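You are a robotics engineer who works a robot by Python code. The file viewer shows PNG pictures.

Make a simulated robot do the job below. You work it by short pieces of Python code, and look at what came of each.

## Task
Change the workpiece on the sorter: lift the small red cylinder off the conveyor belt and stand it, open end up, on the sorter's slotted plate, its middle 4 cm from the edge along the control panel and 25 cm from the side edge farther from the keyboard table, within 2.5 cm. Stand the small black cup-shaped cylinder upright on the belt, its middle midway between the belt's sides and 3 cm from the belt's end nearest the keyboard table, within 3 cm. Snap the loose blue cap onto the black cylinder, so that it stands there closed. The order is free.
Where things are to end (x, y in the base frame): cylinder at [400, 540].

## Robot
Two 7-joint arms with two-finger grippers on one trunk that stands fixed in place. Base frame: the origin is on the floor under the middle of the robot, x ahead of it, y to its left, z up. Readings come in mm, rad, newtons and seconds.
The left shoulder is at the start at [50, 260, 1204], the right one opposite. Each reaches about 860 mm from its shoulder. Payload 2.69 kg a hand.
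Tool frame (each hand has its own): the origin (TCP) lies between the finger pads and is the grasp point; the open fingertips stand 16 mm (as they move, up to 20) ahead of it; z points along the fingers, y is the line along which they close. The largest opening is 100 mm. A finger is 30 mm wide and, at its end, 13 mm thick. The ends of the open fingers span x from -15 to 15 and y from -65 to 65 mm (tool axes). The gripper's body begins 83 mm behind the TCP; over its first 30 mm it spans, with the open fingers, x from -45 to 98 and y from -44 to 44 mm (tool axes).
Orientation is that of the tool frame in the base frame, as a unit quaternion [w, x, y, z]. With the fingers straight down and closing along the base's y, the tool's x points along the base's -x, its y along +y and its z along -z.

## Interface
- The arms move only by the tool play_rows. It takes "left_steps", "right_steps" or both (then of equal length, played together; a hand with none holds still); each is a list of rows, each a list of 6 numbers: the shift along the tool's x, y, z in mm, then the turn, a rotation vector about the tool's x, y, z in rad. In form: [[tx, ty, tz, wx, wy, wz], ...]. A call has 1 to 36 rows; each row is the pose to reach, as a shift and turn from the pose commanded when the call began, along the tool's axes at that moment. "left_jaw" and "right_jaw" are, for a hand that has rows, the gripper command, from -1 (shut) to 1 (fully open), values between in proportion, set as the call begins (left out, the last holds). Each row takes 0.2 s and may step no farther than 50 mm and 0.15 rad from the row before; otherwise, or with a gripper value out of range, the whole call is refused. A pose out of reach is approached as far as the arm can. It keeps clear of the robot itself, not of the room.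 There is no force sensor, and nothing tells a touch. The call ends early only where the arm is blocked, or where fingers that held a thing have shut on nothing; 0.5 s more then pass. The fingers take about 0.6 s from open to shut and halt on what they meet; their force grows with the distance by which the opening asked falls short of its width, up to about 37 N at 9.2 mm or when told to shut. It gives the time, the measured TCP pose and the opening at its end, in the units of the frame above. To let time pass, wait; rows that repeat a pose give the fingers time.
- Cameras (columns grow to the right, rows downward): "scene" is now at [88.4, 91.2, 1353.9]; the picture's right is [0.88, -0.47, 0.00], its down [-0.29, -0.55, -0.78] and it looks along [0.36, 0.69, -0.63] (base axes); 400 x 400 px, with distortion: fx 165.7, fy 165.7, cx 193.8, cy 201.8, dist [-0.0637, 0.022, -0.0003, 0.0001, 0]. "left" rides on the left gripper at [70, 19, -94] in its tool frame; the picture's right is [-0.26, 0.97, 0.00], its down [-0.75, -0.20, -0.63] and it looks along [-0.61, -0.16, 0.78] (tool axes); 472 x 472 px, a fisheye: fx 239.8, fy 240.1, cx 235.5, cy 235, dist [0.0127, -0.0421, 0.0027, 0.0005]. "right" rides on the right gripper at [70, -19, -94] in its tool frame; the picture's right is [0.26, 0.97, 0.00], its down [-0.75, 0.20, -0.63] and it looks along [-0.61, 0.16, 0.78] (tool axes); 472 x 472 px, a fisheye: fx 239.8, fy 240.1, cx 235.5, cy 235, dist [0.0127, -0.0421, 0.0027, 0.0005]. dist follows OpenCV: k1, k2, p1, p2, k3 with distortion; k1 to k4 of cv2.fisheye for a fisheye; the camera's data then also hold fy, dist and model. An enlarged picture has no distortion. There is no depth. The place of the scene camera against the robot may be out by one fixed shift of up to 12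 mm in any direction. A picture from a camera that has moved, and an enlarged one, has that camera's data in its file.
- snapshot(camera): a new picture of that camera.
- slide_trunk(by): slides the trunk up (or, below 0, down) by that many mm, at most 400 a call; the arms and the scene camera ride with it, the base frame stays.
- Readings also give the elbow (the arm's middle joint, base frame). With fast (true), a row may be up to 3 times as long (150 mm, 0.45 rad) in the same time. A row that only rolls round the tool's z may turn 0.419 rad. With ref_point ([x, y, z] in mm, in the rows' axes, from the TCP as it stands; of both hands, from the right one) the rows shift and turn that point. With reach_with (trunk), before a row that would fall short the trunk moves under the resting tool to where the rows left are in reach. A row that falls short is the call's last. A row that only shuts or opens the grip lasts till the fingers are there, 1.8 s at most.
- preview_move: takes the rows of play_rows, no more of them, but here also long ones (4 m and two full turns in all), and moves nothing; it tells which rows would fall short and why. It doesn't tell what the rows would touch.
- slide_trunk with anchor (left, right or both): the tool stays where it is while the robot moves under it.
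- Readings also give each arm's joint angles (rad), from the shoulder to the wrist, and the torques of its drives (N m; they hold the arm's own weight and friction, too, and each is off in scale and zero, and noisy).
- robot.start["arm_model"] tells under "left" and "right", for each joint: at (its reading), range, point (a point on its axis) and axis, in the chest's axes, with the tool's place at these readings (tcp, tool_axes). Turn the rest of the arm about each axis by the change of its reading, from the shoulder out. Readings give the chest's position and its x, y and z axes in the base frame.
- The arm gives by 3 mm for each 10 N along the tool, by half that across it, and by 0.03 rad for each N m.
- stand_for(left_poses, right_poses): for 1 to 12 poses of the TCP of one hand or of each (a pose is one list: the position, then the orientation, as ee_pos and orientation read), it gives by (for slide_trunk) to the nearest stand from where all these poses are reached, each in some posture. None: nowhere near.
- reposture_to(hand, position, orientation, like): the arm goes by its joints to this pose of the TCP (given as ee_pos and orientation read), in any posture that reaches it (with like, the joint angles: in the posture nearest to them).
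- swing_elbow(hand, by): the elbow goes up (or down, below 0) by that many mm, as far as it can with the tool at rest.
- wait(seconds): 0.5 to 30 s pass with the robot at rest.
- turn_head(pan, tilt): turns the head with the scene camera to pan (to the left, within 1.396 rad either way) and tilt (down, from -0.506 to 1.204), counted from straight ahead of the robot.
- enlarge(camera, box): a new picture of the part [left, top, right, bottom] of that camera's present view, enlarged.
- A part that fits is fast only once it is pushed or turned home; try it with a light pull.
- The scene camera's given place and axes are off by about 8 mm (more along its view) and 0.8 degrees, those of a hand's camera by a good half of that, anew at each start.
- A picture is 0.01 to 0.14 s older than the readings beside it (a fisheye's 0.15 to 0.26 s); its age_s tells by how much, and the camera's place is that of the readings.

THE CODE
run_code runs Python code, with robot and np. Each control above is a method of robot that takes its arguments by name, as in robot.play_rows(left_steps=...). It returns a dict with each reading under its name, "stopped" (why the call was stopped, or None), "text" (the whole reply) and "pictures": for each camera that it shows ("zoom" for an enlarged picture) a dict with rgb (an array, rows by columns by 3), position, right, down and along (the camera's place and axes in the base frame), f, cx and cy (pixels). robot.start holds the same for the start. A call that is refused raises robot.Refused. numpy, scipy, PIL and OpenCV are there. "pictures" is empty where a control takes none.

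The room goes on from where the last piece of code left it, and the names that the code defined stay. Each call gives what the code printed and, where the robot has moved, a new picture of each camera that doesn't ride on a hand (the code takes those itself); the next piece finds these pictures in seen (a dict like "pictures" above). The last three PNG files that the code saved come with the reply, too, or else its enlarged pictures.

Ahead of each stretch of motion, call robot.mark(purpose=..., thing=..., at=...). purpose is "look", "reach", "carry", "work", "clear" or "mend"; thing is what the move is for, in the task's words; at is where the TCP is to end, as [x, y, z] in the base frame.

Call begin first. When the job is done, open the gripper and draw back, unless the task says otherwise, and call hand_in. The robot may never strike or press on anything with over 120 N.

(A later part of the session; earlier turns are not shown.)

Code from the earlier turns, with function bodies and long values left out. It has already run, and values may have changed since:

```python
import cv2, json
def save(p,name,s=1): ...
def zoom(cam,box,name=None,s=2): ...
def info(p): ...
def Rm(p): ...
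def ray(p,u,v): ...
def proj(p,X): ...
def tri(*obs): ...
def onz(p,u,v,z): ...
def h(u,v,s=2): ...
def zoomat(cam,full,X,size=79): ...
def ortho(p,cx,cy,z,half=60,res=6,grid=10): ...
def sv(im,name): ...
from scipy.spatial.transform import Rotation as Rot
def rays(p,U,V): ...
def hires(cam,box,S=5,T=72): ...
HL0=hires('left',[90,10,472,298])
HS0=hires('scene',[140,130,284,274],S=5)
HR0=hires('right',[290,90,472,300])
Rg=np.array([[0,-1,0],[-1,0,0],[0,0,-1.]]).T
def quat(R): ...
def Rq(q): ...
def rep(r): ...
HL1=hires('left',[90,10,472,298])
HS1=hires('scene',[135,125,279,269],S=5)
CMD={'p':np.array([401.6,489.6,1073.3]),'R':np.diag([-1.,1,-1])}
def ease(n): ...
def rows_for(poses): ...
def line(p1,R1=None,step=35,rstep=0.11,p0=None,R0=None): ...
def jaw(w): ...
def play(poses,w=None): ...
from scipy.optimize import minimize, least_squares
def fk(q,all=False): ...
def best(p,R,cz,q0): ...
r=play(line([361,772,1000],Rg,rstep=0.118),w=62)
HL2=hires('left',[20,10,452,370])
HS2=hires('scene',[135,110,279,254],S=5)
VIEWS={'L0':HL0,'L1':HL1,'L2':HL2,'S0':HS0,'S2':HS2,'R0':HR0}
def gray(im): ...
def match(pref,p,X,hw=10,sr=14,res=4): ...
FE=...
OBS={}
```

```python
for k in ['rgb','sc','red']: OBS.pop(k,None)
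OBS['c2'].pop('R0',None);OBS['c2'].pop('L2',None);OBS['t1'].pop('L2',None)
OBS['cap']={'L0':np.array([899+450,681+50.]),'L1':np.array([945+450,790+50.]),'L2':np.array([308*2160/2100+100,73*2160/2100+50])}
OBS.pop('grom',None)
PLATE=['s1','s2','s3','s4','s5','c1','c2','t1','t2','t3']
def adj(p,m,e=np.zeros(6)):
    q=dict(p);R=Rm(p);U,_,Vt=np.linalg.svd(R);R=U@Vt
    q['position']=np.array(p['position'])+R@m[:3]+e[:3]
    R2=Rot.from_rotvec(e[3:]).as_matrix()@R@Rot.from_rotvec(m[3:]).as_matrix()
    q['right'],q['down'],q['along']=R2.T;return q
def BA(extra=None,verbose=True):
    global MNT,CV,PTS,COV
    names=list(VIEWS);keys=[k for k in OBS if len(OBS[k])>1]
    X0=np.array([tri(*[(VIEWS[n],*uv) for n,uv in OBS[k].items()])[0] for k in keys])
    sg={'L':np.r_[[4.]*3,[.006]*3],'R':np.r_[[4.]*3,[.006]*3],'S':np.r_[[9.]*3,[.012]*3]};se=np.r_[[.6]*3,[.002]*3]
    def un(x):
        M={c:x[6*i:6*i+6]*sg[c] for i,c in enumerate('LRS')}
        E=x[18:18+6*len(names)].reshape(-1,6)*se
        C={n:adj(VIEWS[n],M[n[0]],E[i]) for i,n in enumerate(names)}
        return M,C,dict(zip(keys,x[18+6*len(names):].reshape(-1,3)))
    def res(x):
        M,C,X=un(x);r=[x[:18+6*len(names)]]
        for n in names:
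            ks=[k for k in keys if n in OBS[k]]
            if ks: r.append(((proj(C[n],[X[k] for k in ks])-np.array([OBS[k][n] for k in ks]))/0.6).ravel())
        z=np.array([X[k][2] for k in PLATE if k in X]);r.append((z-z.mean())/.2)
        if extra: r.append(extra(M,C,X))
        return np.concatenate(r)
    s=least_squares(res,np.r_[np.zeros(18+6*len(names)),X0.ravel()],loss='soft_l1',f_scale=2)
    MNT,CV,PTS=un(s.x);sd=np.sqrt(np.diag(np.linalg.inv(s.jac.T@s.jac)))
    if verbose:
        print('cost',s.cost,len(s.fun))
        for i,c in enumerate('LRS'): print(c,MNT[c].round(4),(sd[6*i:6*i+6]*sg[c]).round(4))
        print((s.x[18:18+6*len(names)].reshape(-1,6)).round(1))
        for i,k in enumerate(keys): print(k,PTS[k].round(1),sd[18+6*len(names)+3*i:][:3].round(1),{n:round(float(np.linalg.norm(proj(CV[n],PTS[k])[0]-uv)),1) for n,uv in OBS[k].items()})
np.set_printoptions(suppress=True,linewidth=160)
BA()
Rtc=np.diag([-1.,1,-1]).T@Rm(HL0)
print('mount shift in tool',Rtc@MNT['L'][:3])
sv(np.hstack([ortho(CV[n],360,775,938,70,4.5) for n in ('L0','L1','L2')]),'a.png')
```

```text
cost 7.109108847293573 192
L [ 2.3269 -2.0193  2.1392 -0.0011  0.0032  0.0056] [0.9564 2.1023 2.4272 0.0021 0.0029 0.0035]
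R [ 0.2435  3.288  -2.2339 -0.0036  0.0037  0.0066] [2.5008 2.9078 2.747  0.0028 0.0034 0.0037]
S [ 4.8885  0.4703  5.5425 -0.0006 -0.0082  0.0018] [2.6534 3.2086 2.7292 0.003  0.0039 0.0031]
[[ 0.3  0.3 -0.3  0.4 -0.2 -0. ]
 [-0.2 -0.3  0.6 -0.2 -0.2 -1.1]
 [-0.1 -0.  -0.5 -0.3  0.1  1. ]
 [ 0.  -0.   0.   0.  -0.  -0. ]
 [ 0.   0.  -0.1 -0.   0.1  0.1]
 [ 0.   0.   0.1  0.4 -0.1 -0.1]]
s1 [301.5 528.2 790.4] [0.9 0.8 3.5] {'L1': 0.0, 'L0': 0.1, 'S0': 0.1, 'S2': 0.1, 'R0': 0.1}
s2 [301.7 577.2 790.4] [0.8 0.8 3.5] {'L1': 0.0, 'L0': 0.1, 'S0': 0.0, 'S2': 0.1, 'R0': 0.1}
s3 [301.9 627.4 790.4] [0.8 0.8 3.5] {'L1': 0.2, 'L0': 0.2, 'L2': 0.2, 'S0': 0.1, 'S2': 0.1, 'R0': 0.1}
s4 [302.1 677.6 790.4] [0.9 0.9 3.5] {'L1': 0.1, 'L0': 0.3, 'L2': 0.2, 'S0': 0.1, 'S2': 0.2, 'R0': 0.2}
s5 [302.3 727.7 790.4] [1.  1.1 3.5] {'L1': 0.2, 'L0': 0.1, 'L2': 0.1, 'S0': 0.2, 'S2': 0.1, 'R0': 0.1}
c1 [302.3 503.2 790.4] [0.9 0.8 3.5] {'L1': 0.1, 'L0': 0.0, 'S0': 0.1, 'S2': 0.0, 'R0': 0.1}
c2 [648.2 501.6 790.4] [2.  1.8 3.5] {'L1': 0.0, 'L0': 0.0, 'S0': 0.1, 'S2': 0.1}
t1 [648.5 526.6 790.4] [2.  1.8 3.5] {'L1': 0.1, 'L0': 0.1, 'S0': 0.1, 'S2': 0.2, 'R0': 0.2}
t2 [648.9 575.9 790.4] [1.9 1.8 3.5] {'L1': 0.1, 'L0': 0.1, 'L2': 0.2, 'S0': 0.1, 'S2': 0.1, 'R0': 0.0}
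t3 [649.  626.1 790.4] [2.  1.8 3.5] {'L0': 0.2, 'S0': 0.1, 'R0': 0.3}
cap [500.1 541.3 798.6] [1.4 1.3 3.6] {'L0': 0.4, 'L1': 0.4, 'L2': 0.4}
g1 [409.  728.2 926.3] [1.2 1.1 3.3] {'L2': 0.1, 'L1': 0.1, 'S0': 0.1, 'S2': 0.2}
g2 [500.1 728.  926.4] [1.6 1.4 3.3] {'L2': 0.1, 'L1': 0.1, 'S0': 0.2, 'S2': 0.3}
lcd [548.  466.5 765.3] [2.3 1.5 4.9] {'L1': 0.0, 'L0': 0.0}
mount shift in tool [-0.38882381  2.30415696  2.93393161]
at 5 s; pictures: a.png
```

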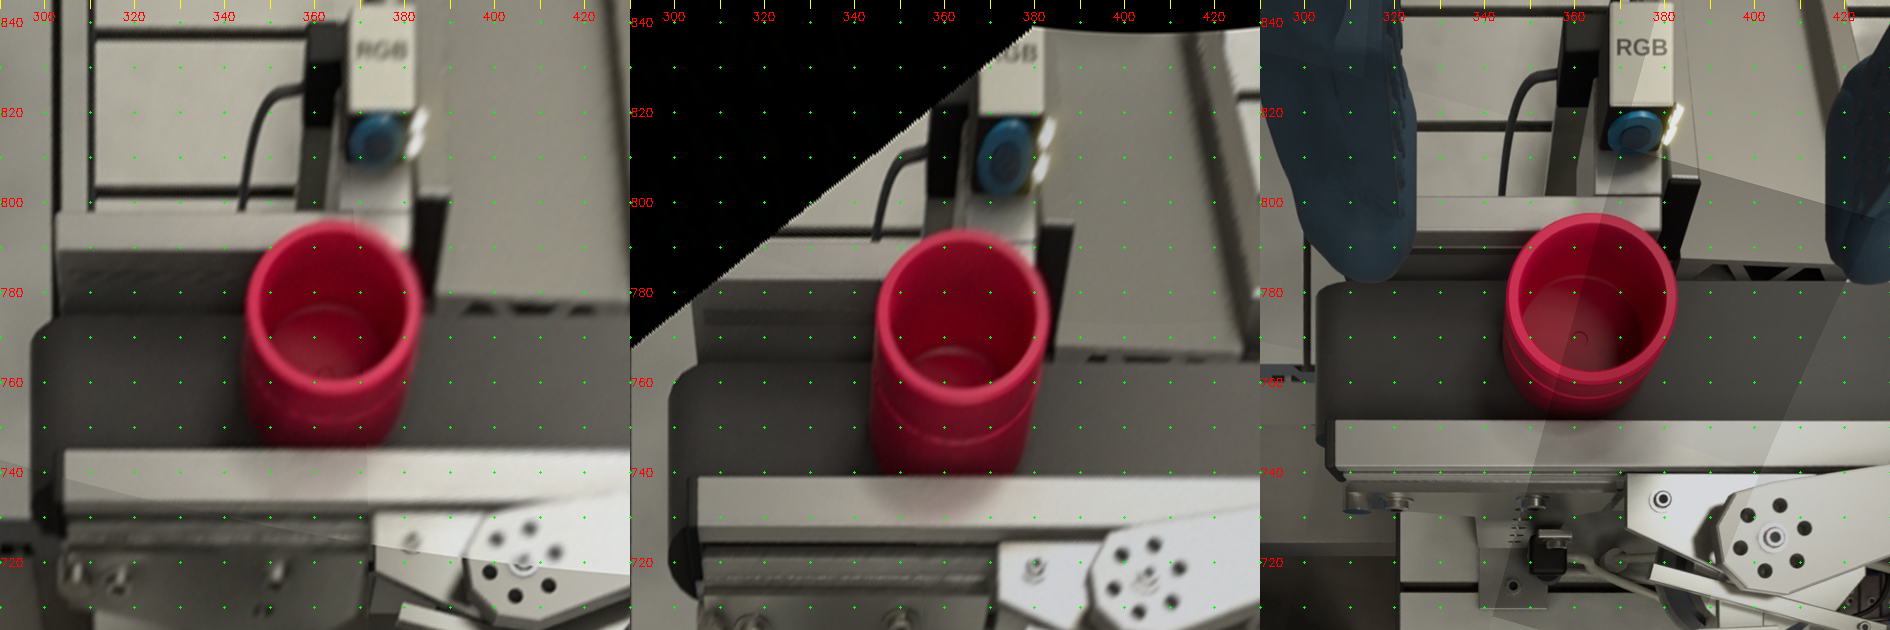

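```python
def plane(p,O,ex,ey,hx,hy,res=6,grid=10,lab=(0,0)):
    # view on plane O+a*ex+b*ey ; labels a+lab[0], b+lab[1]
    nx,ny=int(2*hx*res),int(2*hy*res)
    A,B=np.meshgrid((np.arange(nx)-nx/2+.5)/res,-(np.arange(ny)-ny/2+.5)/res)
    Pn=np.array(O,float)+A.reshape(-1,1)*np.array(ex,float)+B.reshape(-1,1)*np.array(ey,float)
    uv=proj(p,Pn).astype(np.float32)
    im=cv2.remap(p['rgb'],uv[:,0].reshape(ny,nx),uv[:,1].reshape(ny,nx),cv2.INTER_CUBIC)
    im=(255*(im/255.)**0.7).astype(np.uint8)
    if grid:
        gx=range(int(np.ceil((lab[0]-hx)/grid)),int((lab[0]+hx)//grid)+1);gy=range(int(np.ceil((lab[1]-hy)/grid)),int((lab[1]+hy)//grid)+1)
        for g in gx:
            u=int(round((g*grid-lab[0])*res+nx/2-.5)); cv2.putText(im,str(g*grid),(u-12,12),0,.38,(255,0,0),1)
            for g2 in gy: cv2.circle(im,(u,int(round(-(g2*grid-lab[1])*res+ny/2-.5))),1,(0,255,0),-1)
        for g2 in gy: cv2.putText(im,str(g2*grid),(0,int(round(-(g2*grid-lab[1])*res+ny/2-.5))+4),0,.38,(255,0,0),1)
    return im
def front(p,X,hx=60,hy=50,res=7,grid=10): return plane(p,X,[1,0,0],[0,0,1],hx,hy,res,grid,(X[0],X[2]))
sv(np.hstack([front(CV['S2'],[361,772.5,970],60,60),front(adj(HS1,MNT['S']),[401.5,435,1080],30,60),front(adj(HS1,MNT['S']),[401.5,541,1080],30,60)]),'a.png')
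sv(np.vstack([np.hstack([ortho(CV[n],350,775,z,65,4.5) for n in ('L0','L1','L2')]) for z in (934,922,909)]),'b.png')
```

```text
at 5 s; pictures: a.png, b.png
```

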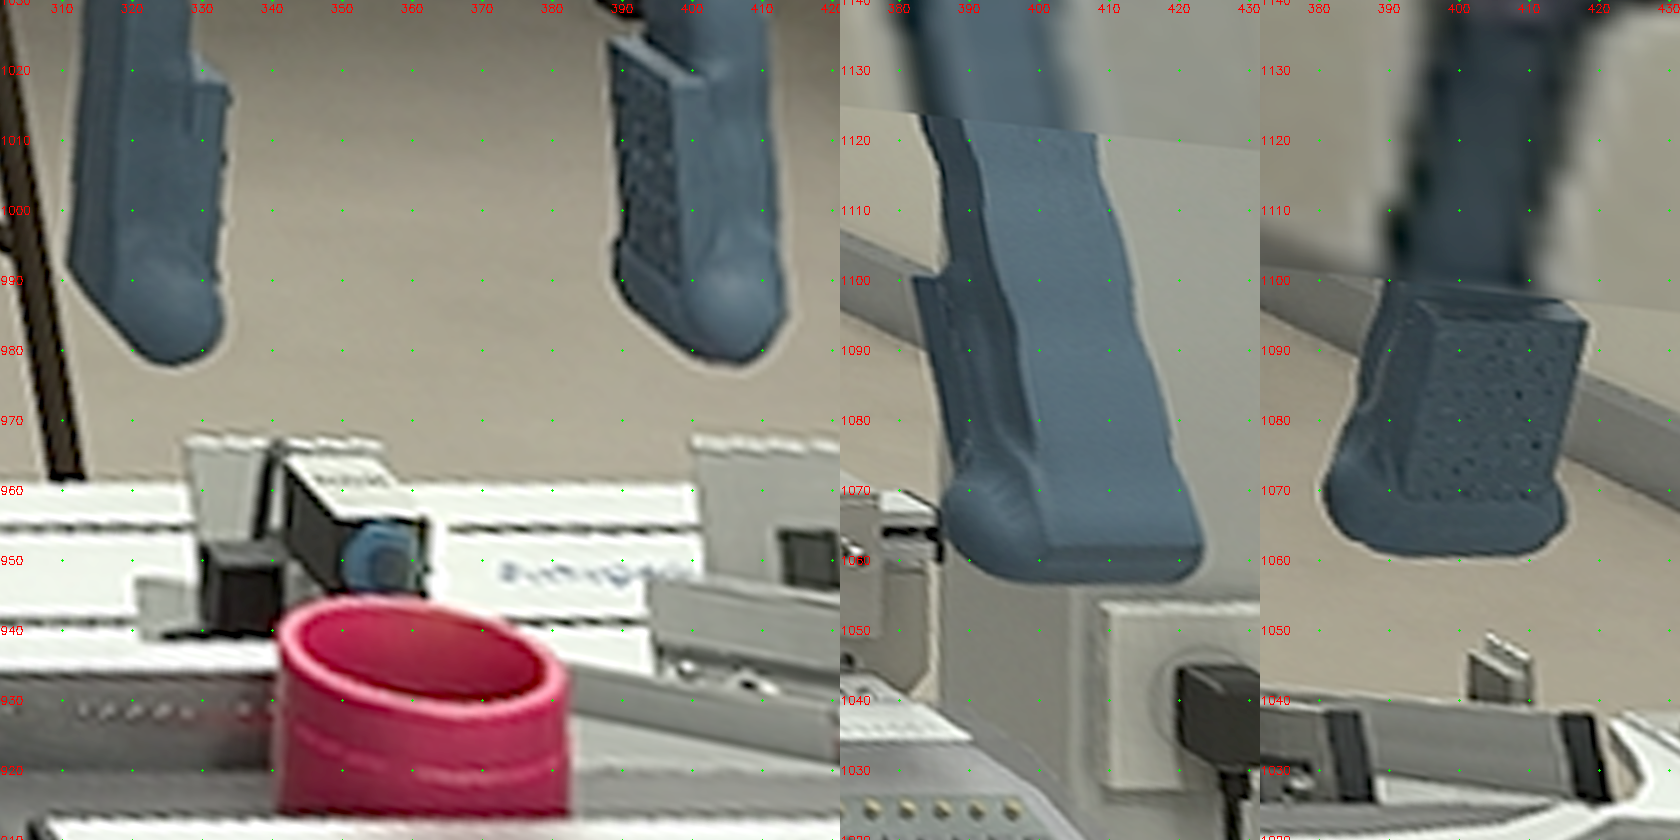

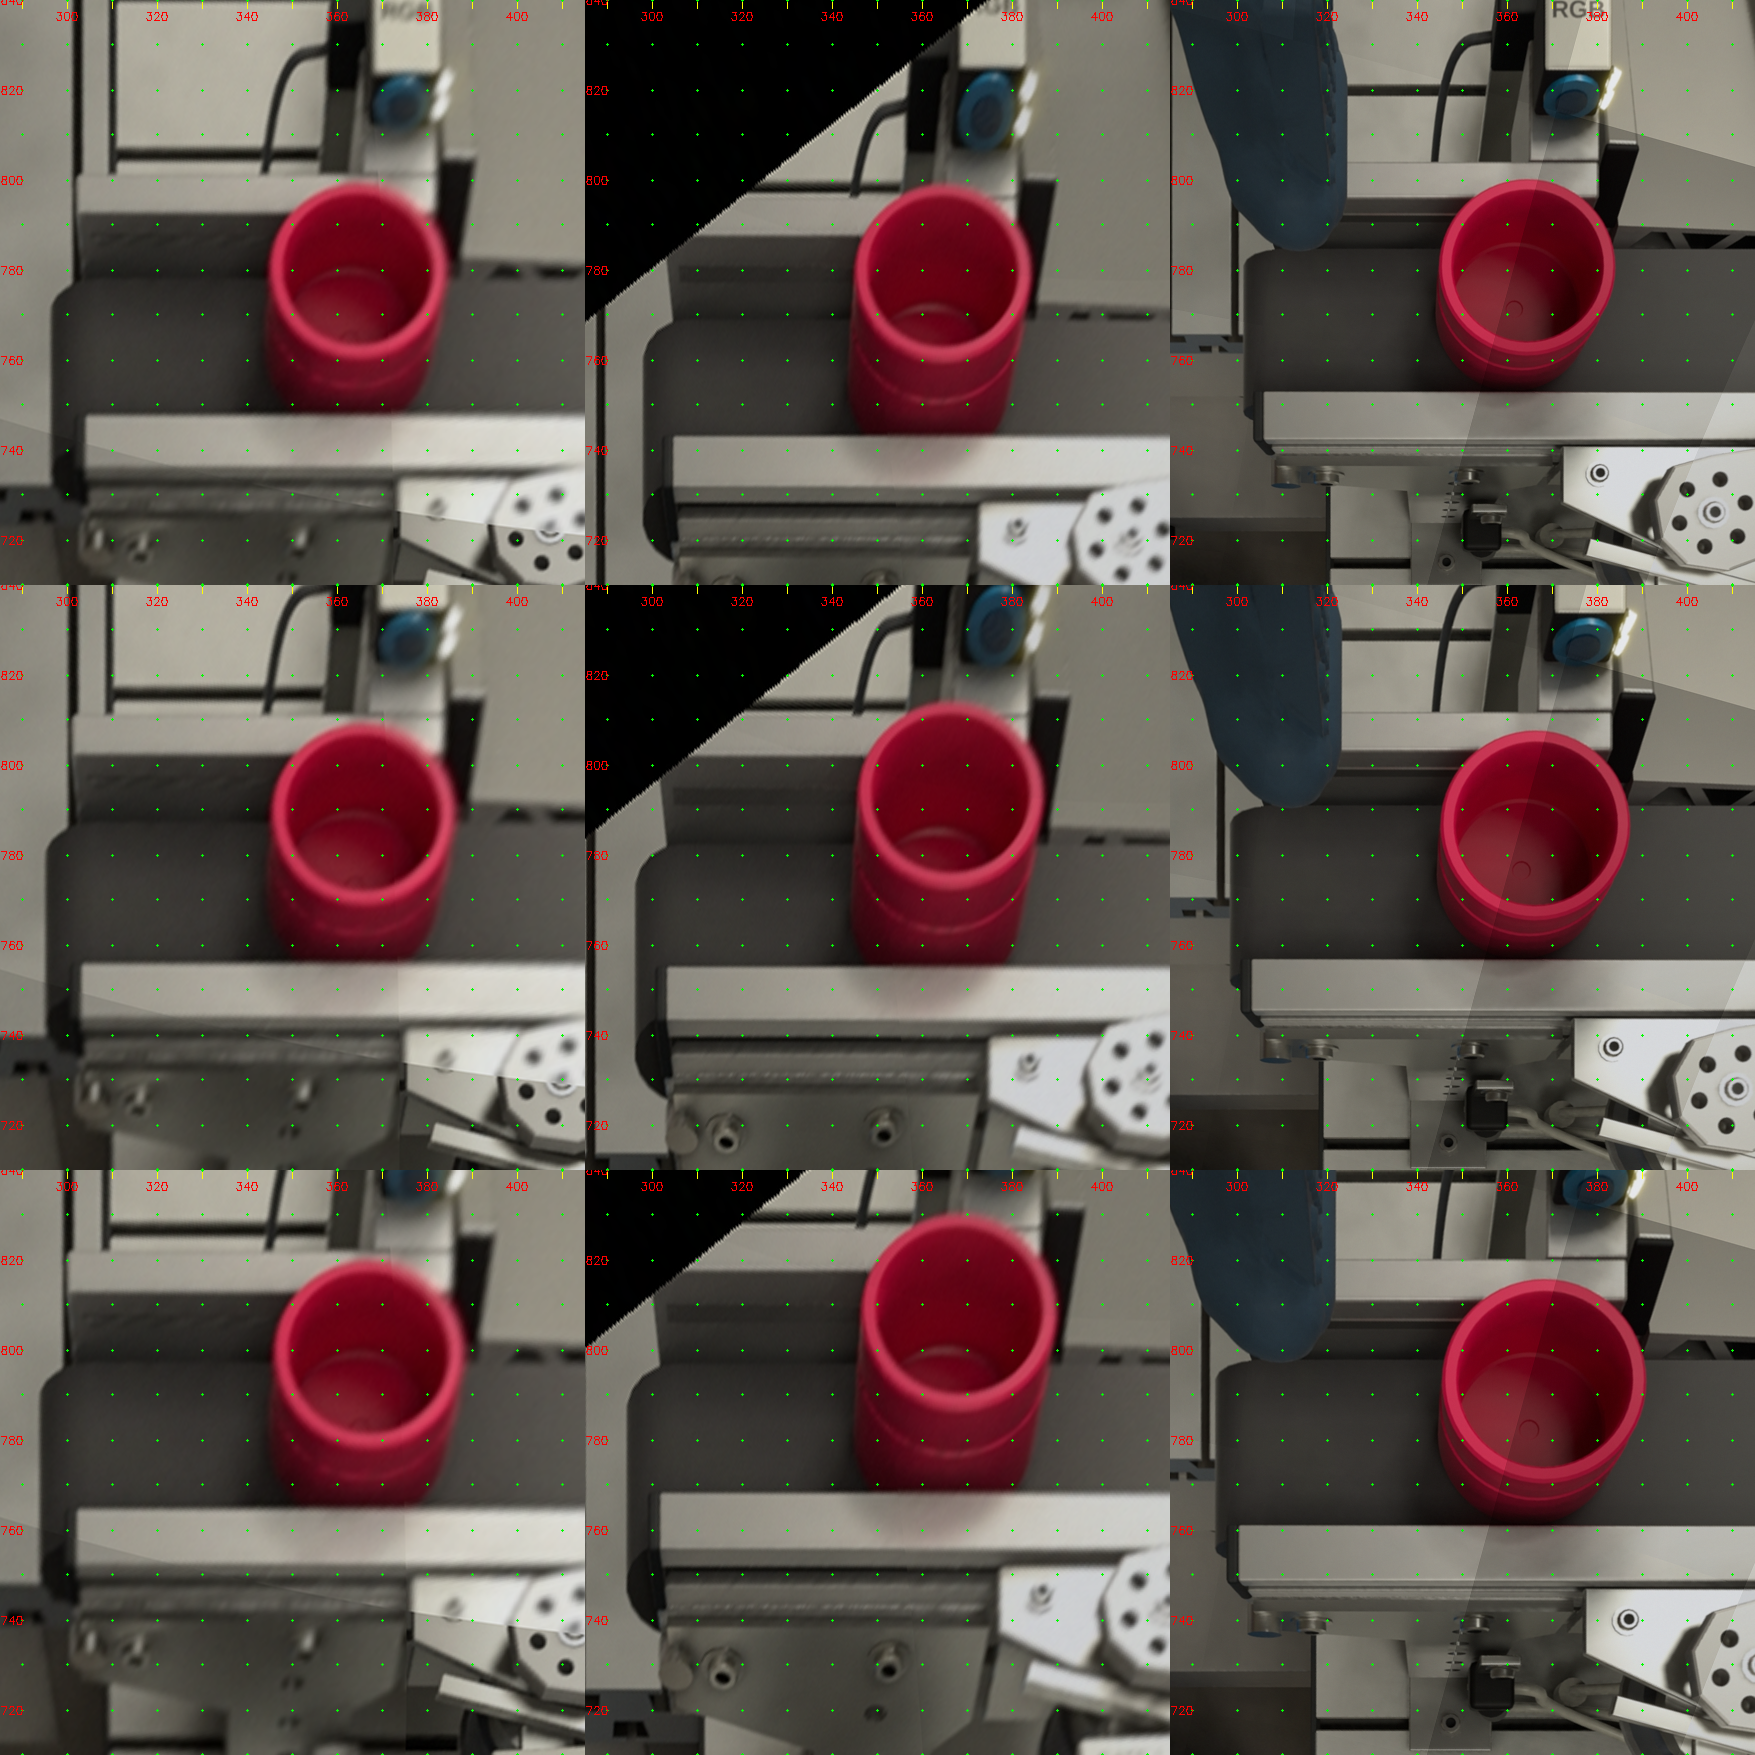

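```python
def path(pts,R=None): return [(np.array(p,float),Rg if R is None else R) for p in pts]
robot.mark(purpose='reach',thing='small red cylinder',at=[364,780,932])
r=play(path([[362.5,776,988],[364,779.5,970],[364,780,952],[364,780,939],[364,780,932]]))
H=hires('left',[130,150,346,294]); H['r']=r; HL3=H
c=adj(H,MNT['L'])
sv(np.hstack([ortho(c,364,780,933.5,60,6),H['rgb'][750:1470,650:1730]]),'a.png')
```

```text
{'stopped': None, 't': 6.8, 'left_ee_pos': [365.4, 779.0, 931.1], 'left_orientation': [0.001, 0.708, -0.706, 0.001], 'left_gripper_width': 62.0, 'left_joint angles': [-0.534, 1.906, 0.091, 0.841, 2.101, -1.436, 0.913], 'left_joint torques': [7.7, 16.11, 5.03, -3.31, -0.18, 0.05, -0.03], 'left_elbow': [121.3, 569.6, 1166.8], 'chest position': [0.5, -1.1, 1082.0]}
cmd [364. 780. 932.] err [ 1.4 -1.  -0.9]
at 7 s; pictures: scene, a.png
```

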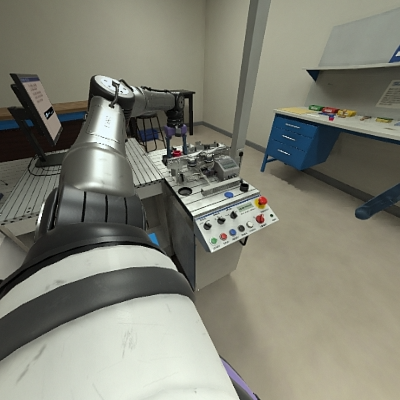

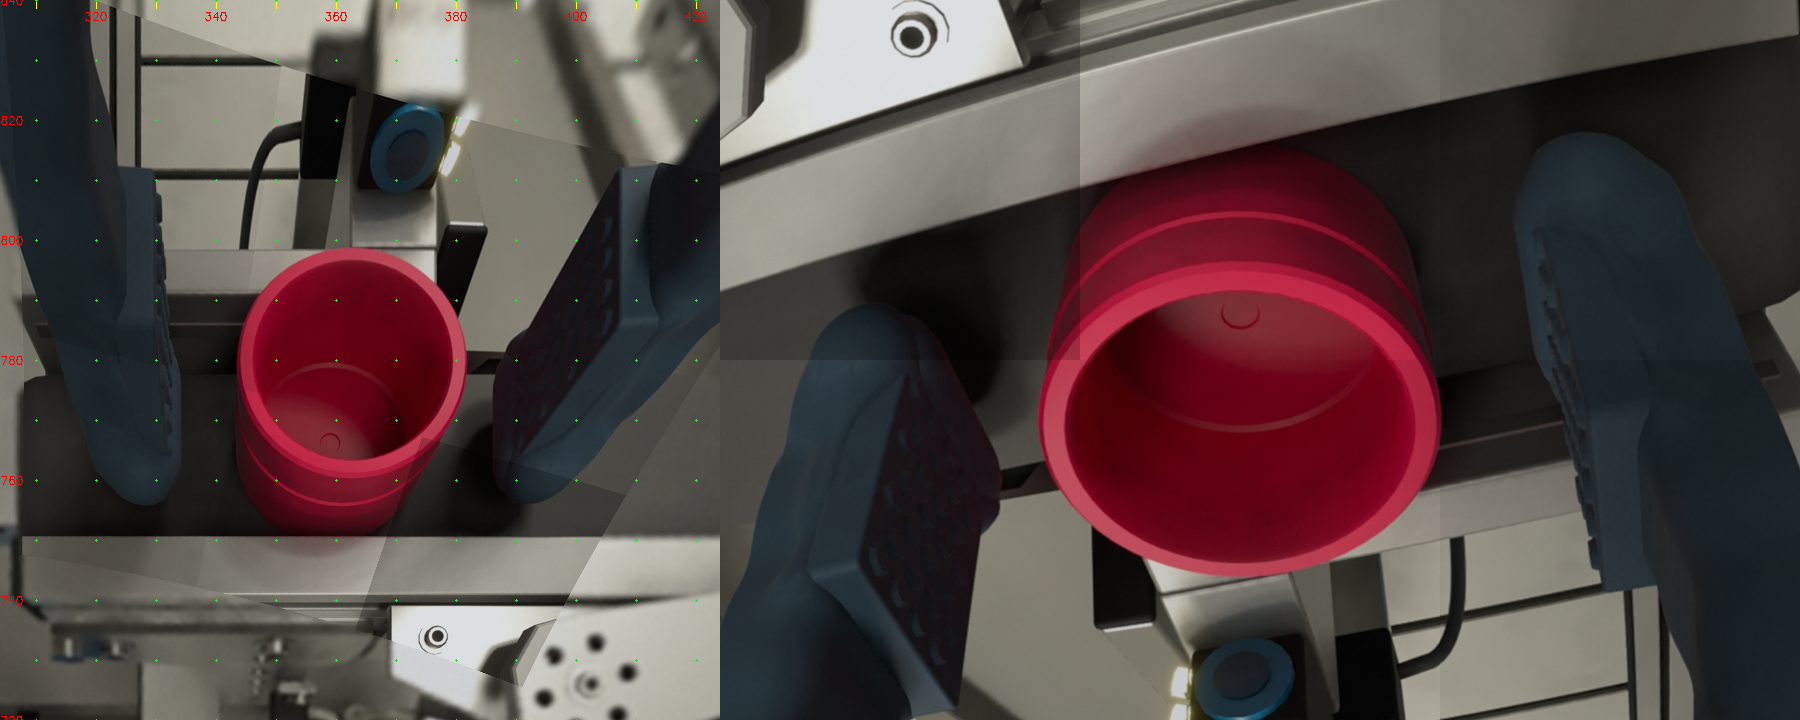

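```python
r=play(path([[364,780,932]]),w=32)
assert 34<r['left_gripper_width']<42
HL4=hires('left',[130,150,346,294]); HL4['r']=r
robot.mark(purpose='carry',thing='small red cylinder',at=[400,542,814])
r=play(path([[364,780,939],[364,780,955],[364.5,776,974],[367,757,987],[372,724,990],[378,686,987],[384,648,982],[390,610,977],[395,577,972],[398.5,553,968],[400,542,966]]))
HL5=hires('left',[58,6,418,294]); HL5['r']=r
sv(HL5['rgb'][30:1470,290:2090],'a.png')
```

```text
{'stopped': None, 't': 7.3, 'left_ee_pos': [365.4, 779.0, 931.2], 'left_orientation': [0.001, 0.708, -0.706, 0.001], 'left_gripper_width': 40.0, 'left_joint angles': [-0.534, 1.906, 0.091, 0.841, 2.101, -1.436, 0.915], 'left_joint torques': [7.03, 16.82, 5.55, -3.34, -0.09, 0.08, -0.07], 'left_elbow': [121.3, 569.6, 1166.8], 'chest position': [0.5, -1.1, 1082.0]}
cmd [364. 780. 932.] err [ 1.4 -1.  -0.8]
{'stopped': None, 't': 10.0, 'left_ee_pos': [400.5, 542.7, 963.7], 'left_orientation': [0.0, 0.708, -0.706, 0.002], 'left_gripper_width': 40.0, 'left_joint angles': [-0.105, 2.061, -0.073, 1.707, 2.042, -1.339, 1.662], 'left_joint torques': [7.88, 13.19, 7.23, -3.6, 0.03, -0.12, -0.16], 'left_elbow': [86.8, 549.2, 1231.8], 'chest position': [0.4, -1.1, 1081.5]}
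cmd [400. 542. 966.] err [ 0.5  0.7 -2.3]
at 10 s; pictures: scene, a.png
```

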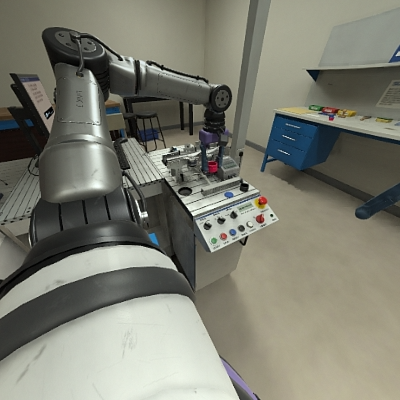

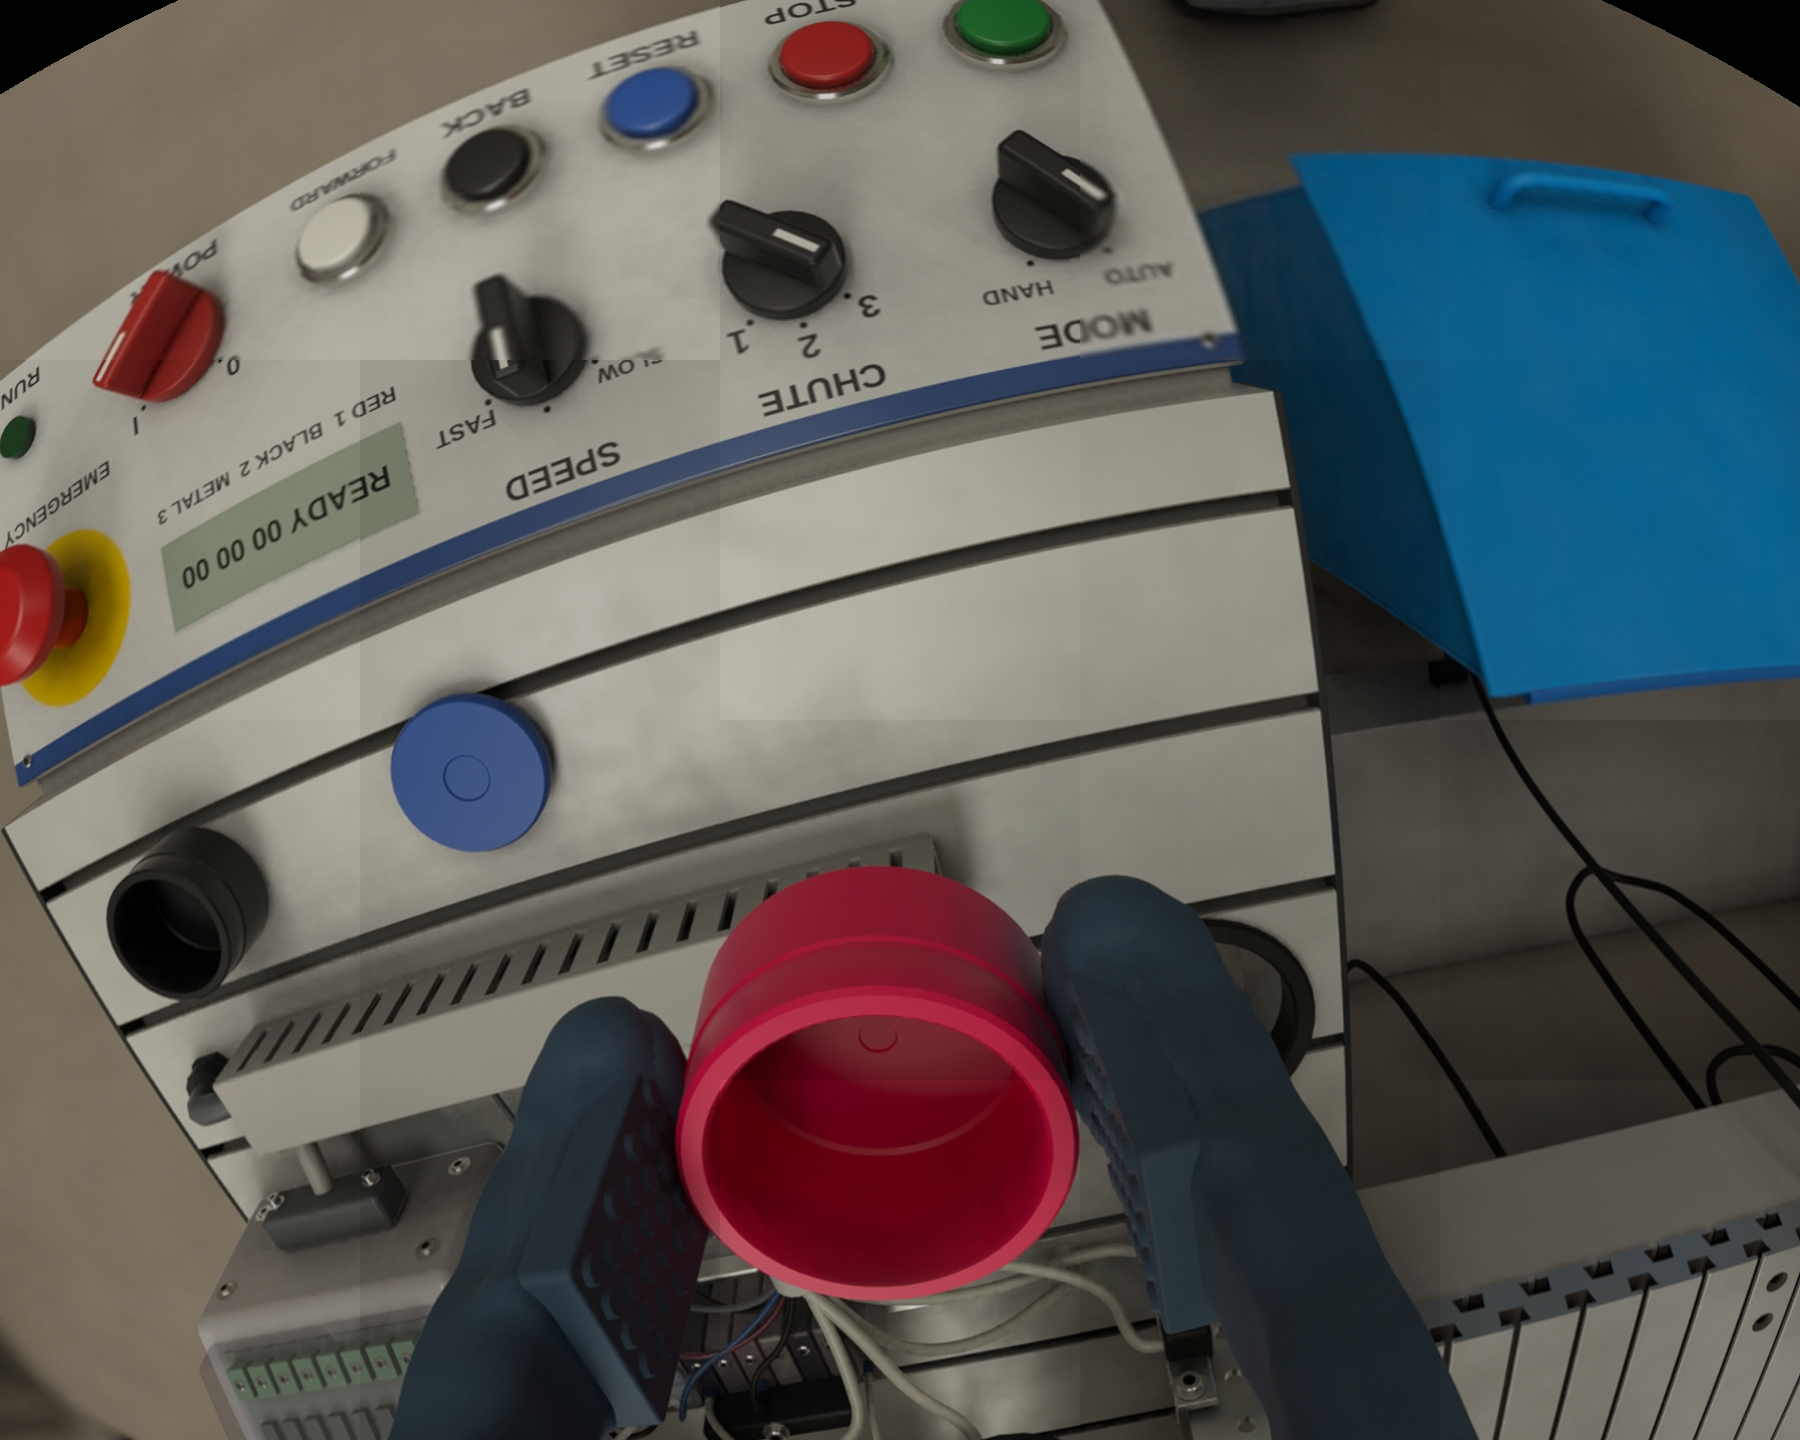

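```python
r=robot.slide_trunk(by=-125); rep(r); CMD['p']=CMD['p']+[0,0,-125]
HL6=hires('left',[0,40,432,328]); HL6['r']=r
HS6=hires('scene',[140,110,284,254]); HS6['r']=r
sv(HL6['rgb'][200:1640,0:2160],'a.png'); sv(HS6['rgb'][550:1270,700:1420],'b.png')
```

```text
{'stopped': None, 't': 12.0, 'left_ee_pos': [400.4, 541.2, 840.2], 'left_orientation': [0.0, 0.708, -0.706, 0.002], 'left_gripper_width': 40.0, 'left_joint angles': [-0.105, 2.065, -0.075, 1.705, 2.046, -1.335, 1.658], 'left_joint torques': [6.91, 13.31, 6.87, -2.9, -0.16, 0.1, 0.0], 'left_elbow': [86.5, 551.1, 1110.2], 'chest position': [-0.2, -1.3, 957.7]}
at 12 s; pictures: scene, b.png
```

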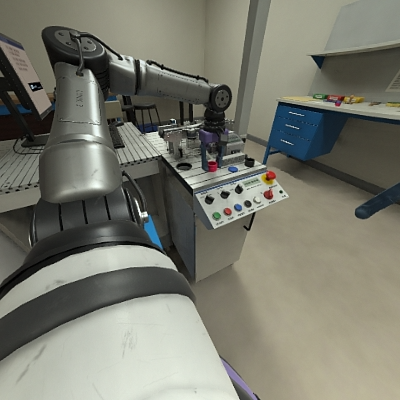

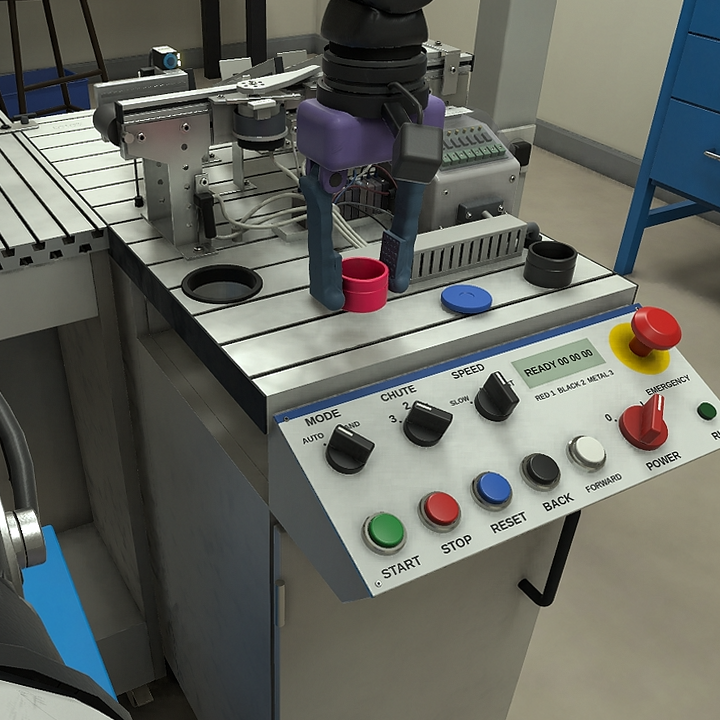

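View /workdir/runs/start0/a.png

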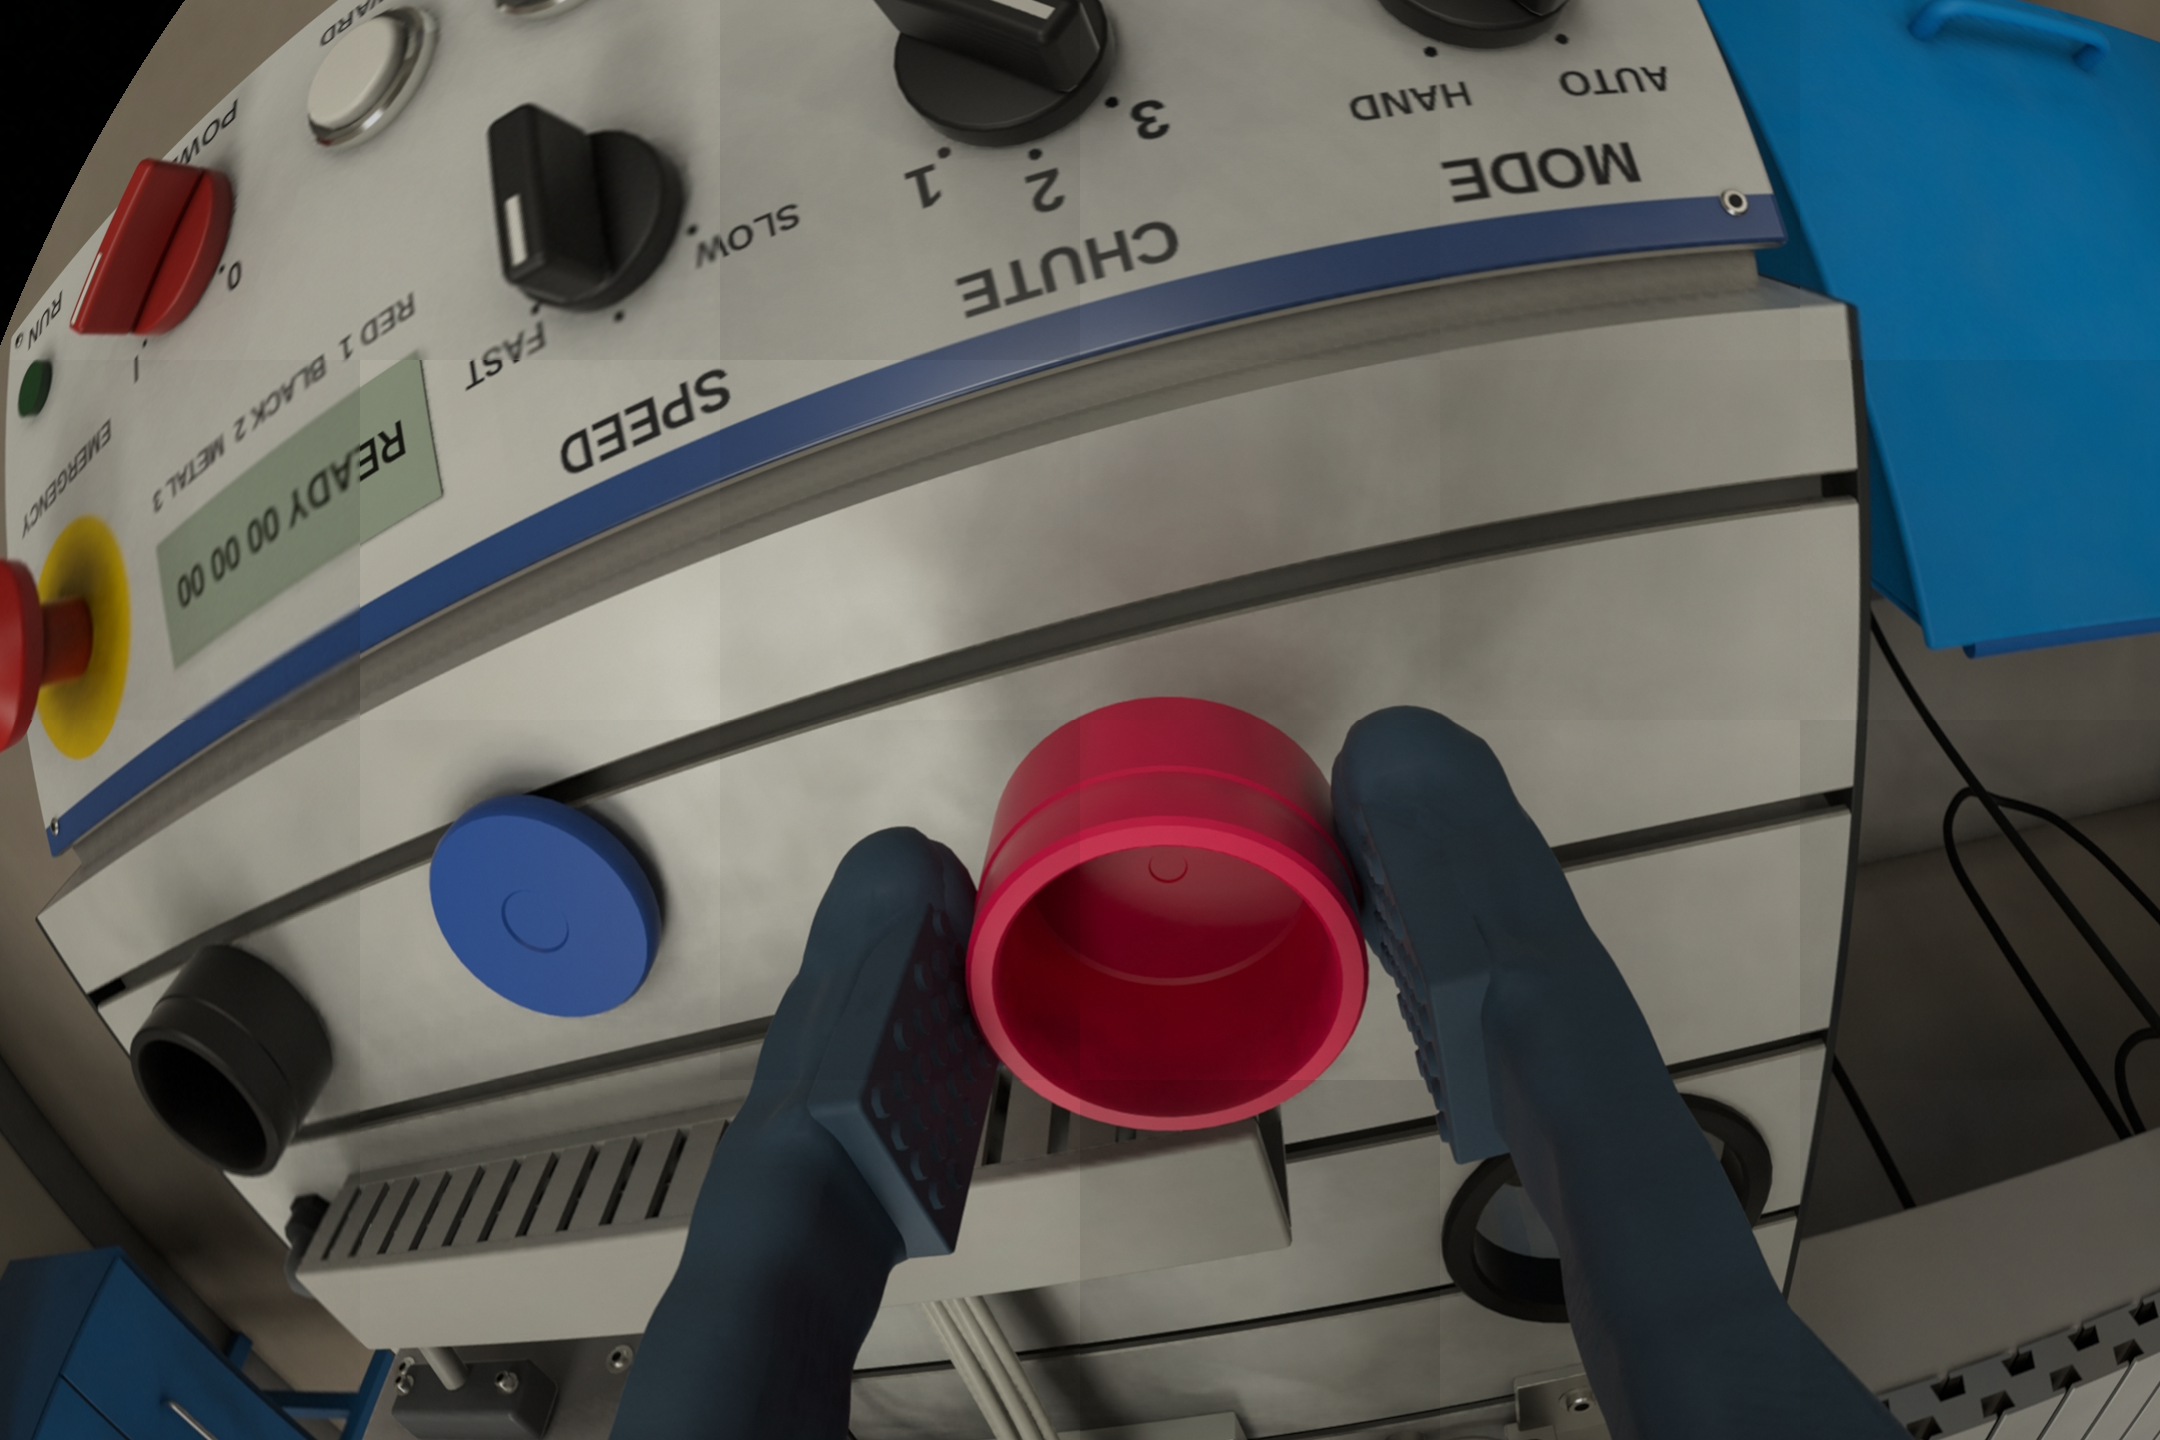

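```python
c=adj(HS6,MNT['S'])
sv(np.hstack([front(c,[400,542,830],55,55,6),front(c,[500,542,810],40,55,6),front(c,[588,544,810],40,55,6)]),'c.png')
```

```text
at 12 s; pictures: c.png
```

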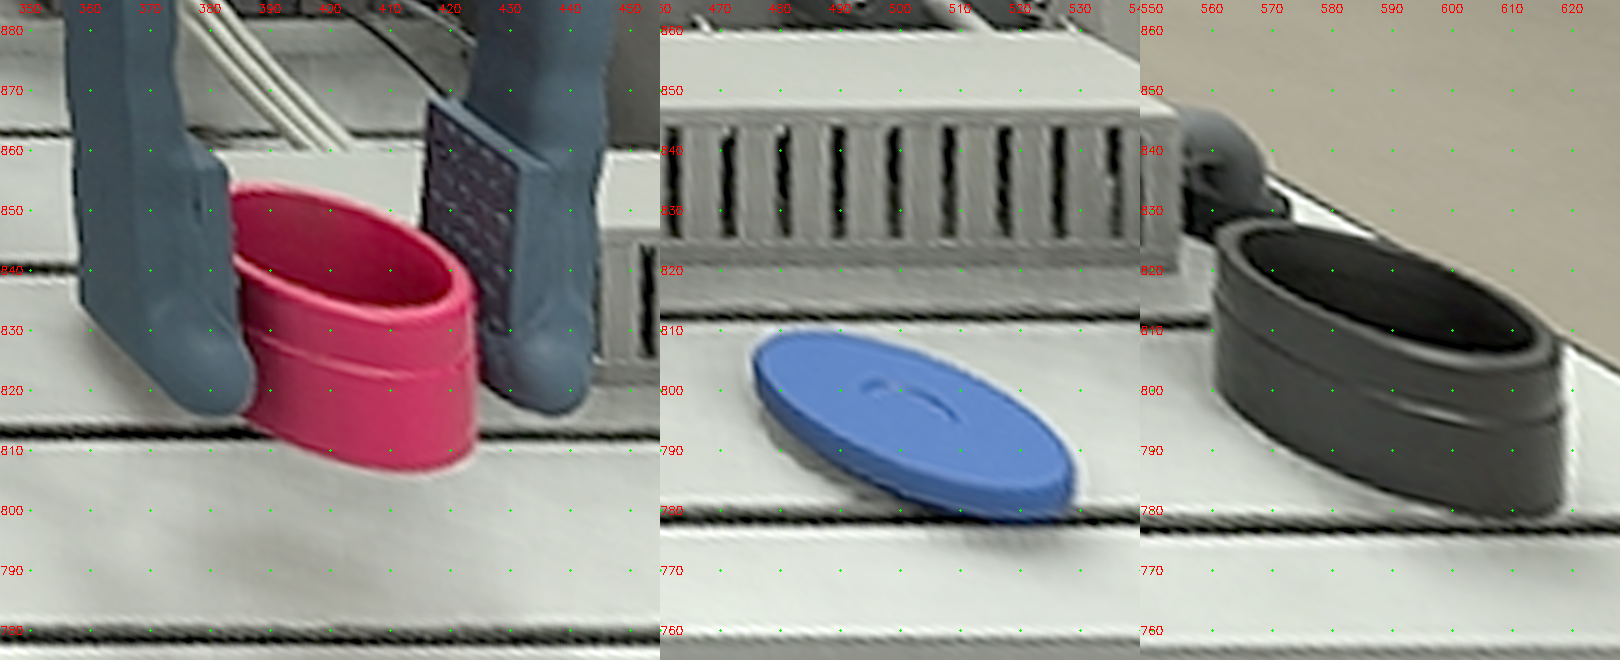

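```python
def addview(n,H,keys,ref='L1',sr=7,thr=.85):
    VIEWS[n]=H;c=adj(H,MNT[n[0]]);s=n
    for k in keys:
        rf=FE[k][0];X=onz(CV[rf],*OBS[k][rf],PTS[k][2])
        Y,m=match(CV[rf],c,X,FE[k][2],sr)
        if m>thr: OBS[k][n]=proj(c,Y)[0]
        s+=f' | {k} {m:.2f} {None if Y is None else (Y-X)[:2].round(1)}'
    print(s)
addview('L5',HL5,['s1','s2','s3','c1','c2','t1','t2','t3','lcd'])
addview('L6',HL6,['s1','s2','s3','c1','c2','t1'])
addview('S6',HS6,['s1','s2','s3','s4','s5','c1','c2','t1','t2'])
OBS['lcd'].pop('L5',None)
OBS['cap']['L5']=np.array([467+290,778+30.]);OBS['cap']['L6']=np.array([535,920.5+200.])
BA()
sv(np.vstack([np.hstack([plane(CV[n],X,[1,0,0],[0,1,0],35,35,6,10,X[:2]) for n in ('L1','L2','L5','L6')]) for X in ([500,541,798.5],[589,545,816])]),'a.png')
```

```text
L5 | s1 0.98 [-2.6 -2.4] | s2 0.99 [-2.4 -2.3] | s3 0.89 [-1.9 -2.4] | c1 0.98 [-2.6 -2.6] | c2 0.99 [-2.4 -2. ] | t1 1.00 [-2.5 -2.2] | t2 0.99 [-2.7 -2.3] | t3 0.98 [-3.1 -2.3] | lcd 0.92 [-2.1 -1.9]
L6 | s1 0.96 [-0.9 -0.4] | s2 0.94 [-0.6 -0.5] | s3 0.98 [-0.6 -0.7] | c1 0.96 [-0.8 -0.3] | c2 0.99 [-1.1 -0.2] | t1 0.98 [-1.1 -0.4]
S6 | s1 0.95 [ 0.3 -0.1] | s2 0.98 [0.3 0. ] | s3 0.97 [0.3 0.2] | s4 0.98 [0.4 0.3] | s5 0.98 [0.3 0.4] | c1 0.94 [0.3 0.1] | c2 0.88 [ 0.2 -0.1] | t1 0.80 [ 0.5 -0.4] | t2 0.19 [ 0.1 -5.1]
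cost 16.32601243274719 256
L [ 1.3534 -2.2863  2.1563 -0.0021  0.0008  0.0087] [0.5872 2.0041 2.3869 0.0016 0.0022 0.0025]
R [-0.4273  1.8285 -3.765  -0.0035  0.0015  0.0093] [1.7712 2.6425 2.6653 0.0027 0.0031 0.0033]
S [ 2.743   1.2736  4.6867 -0.0006 -0.0046  0.004 ] [1.8901 2.7792 2.2465 0.0023 0.0029 0.0023]
[[ 0.2  0.3  0.   0.5 -0.1  0. ]
 [-0.2 -0.2  0.8 -0.1  0.  -1.1]
 [-0.7 -0.5 -0.5 -0.7  0.2  1.2]
 [ 0.  -0.   0.1  0.1 -0.  -0. ]
 [ 0.   0.  -0.1  0.   0.1  0. ]
 [-0.  -0.   0.1  0.4 -0.1 -0.3]
 [ 1.1  1.3 -0.6  1.3 -0.7 -0.4]
 [-0.4 -0.7  0.2 -0.3  0.3  0.1]
 [-0.1  0.  -0.  -0.1  0.   0. ]]
s1 [301.2 527.4 790. ] [0.6 0.6 3.1] {'L1': 0.3, 'L0': 0.3, 'S0': 0.1, 'S2': 0.1, 'R0': 0.1, 'L5': 0.2, 'L6': 0.1, 'S6': 0.1}
s2 [301.7 576.6 789.9] [0.6 0.6 3.2] {'L1': 0.2, 'L0': 0.1, 'S0': 0.0, 'S2': 0.0, 'R0': 0.1, 'L5': 0.1, 'L6': 0.2, 'S6': 0.0}
s3 [302.2 626.8 790. ] [0.7 0.6 3.2] {'L1': 0.4, 'L0': 0.3, 'L2': 0.1, 'S0': 0.1, 'S2': 0.1, 'R0': 0.2, 'L5': 1.3, 'L6': 0.3, 'S6': 0.2}
s4 [302.5 677.  790. ] [0.7 0.7 3.2] {'L1': 0.1, 'L0': 0.3, 'L2': 0.2, 'S0': 0.1, 'S2': 0.1, 'R0': 0.1, 'S6': 0.1}
s5 [302.9 727.2 790. ] [0.8 0.8 3.2] {'L1': 0.1, 'L0': 0.1, 'L2': 0.1, 'S0': 0.2, 'S2': 0.1, 'R0': 0.0, 'S6': 0.1}
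c1 [302.  502.4 790. ] [0.6 0.6 3.1] {'L1': 0.2, 'L0': 0.2, 'S0': 0.1, 'S2': 0.1, 'R0': 0.1, 'L5': 1.0, 'L6': 0.3, 'S6': 0.1}
c2 [648.3 499.6 790. ] [1.1 1.1 3.2] {'L1': 0.3, 'L0': 0.2, 'S0': 0.1, 'S2': 0.1, 'L5': 0.1, 'L6': 0.2, 'S6': 0.0}
t1 [648.7 524.6 790. ] [1.1 1.1 3.2] {'L1': 0.1, 'L0': 0.1, 'S0': 0.0, 'S2': 0.2, 'R0': 0.2, 'L5': 0.0, 'L6': 0.0}
t2 [649.3 573.9 790. ] [1.1 1.1 3.2] {'L1': 0.1, 'L0': 0.1, 'L2': 0.1, 'S0': 0.1, 'S2': 0.1, 'R0': 0.0, 'L5': 0.0}
t3 [649.6 624.3 790. ] [1.1 1.1 3.2] {'L0': 0.3, 'S0': 0.2, 'R0': 0.3, 'L5': 0.1}
cap [500.4 539.8 797.6] [0.8 0.8 3.2] {'L0': 0.2, 'L1': 0.6, 'L2': 0.4, 'L5': 0.3, 'L6': 0.3}
g1 [409.7 727.3 926. ] [0.9 0.8 3.1] {'L2': 0.1, 'L1': 0.2, 'S0': 0.1, 'S2': 0.2}
g2 [500.9 726.8 926.1] [1.  0.9 3.1] {'L2': 0.0, 'L1': 0.1, 'S0': 0.2, 'S2': 0.2}
lcd [547.9 464.7 764.8] [1.9 1.  4.7] {'L1': 0.1, 'L0': 0.1}
at 12 s; pictures: a.png
```

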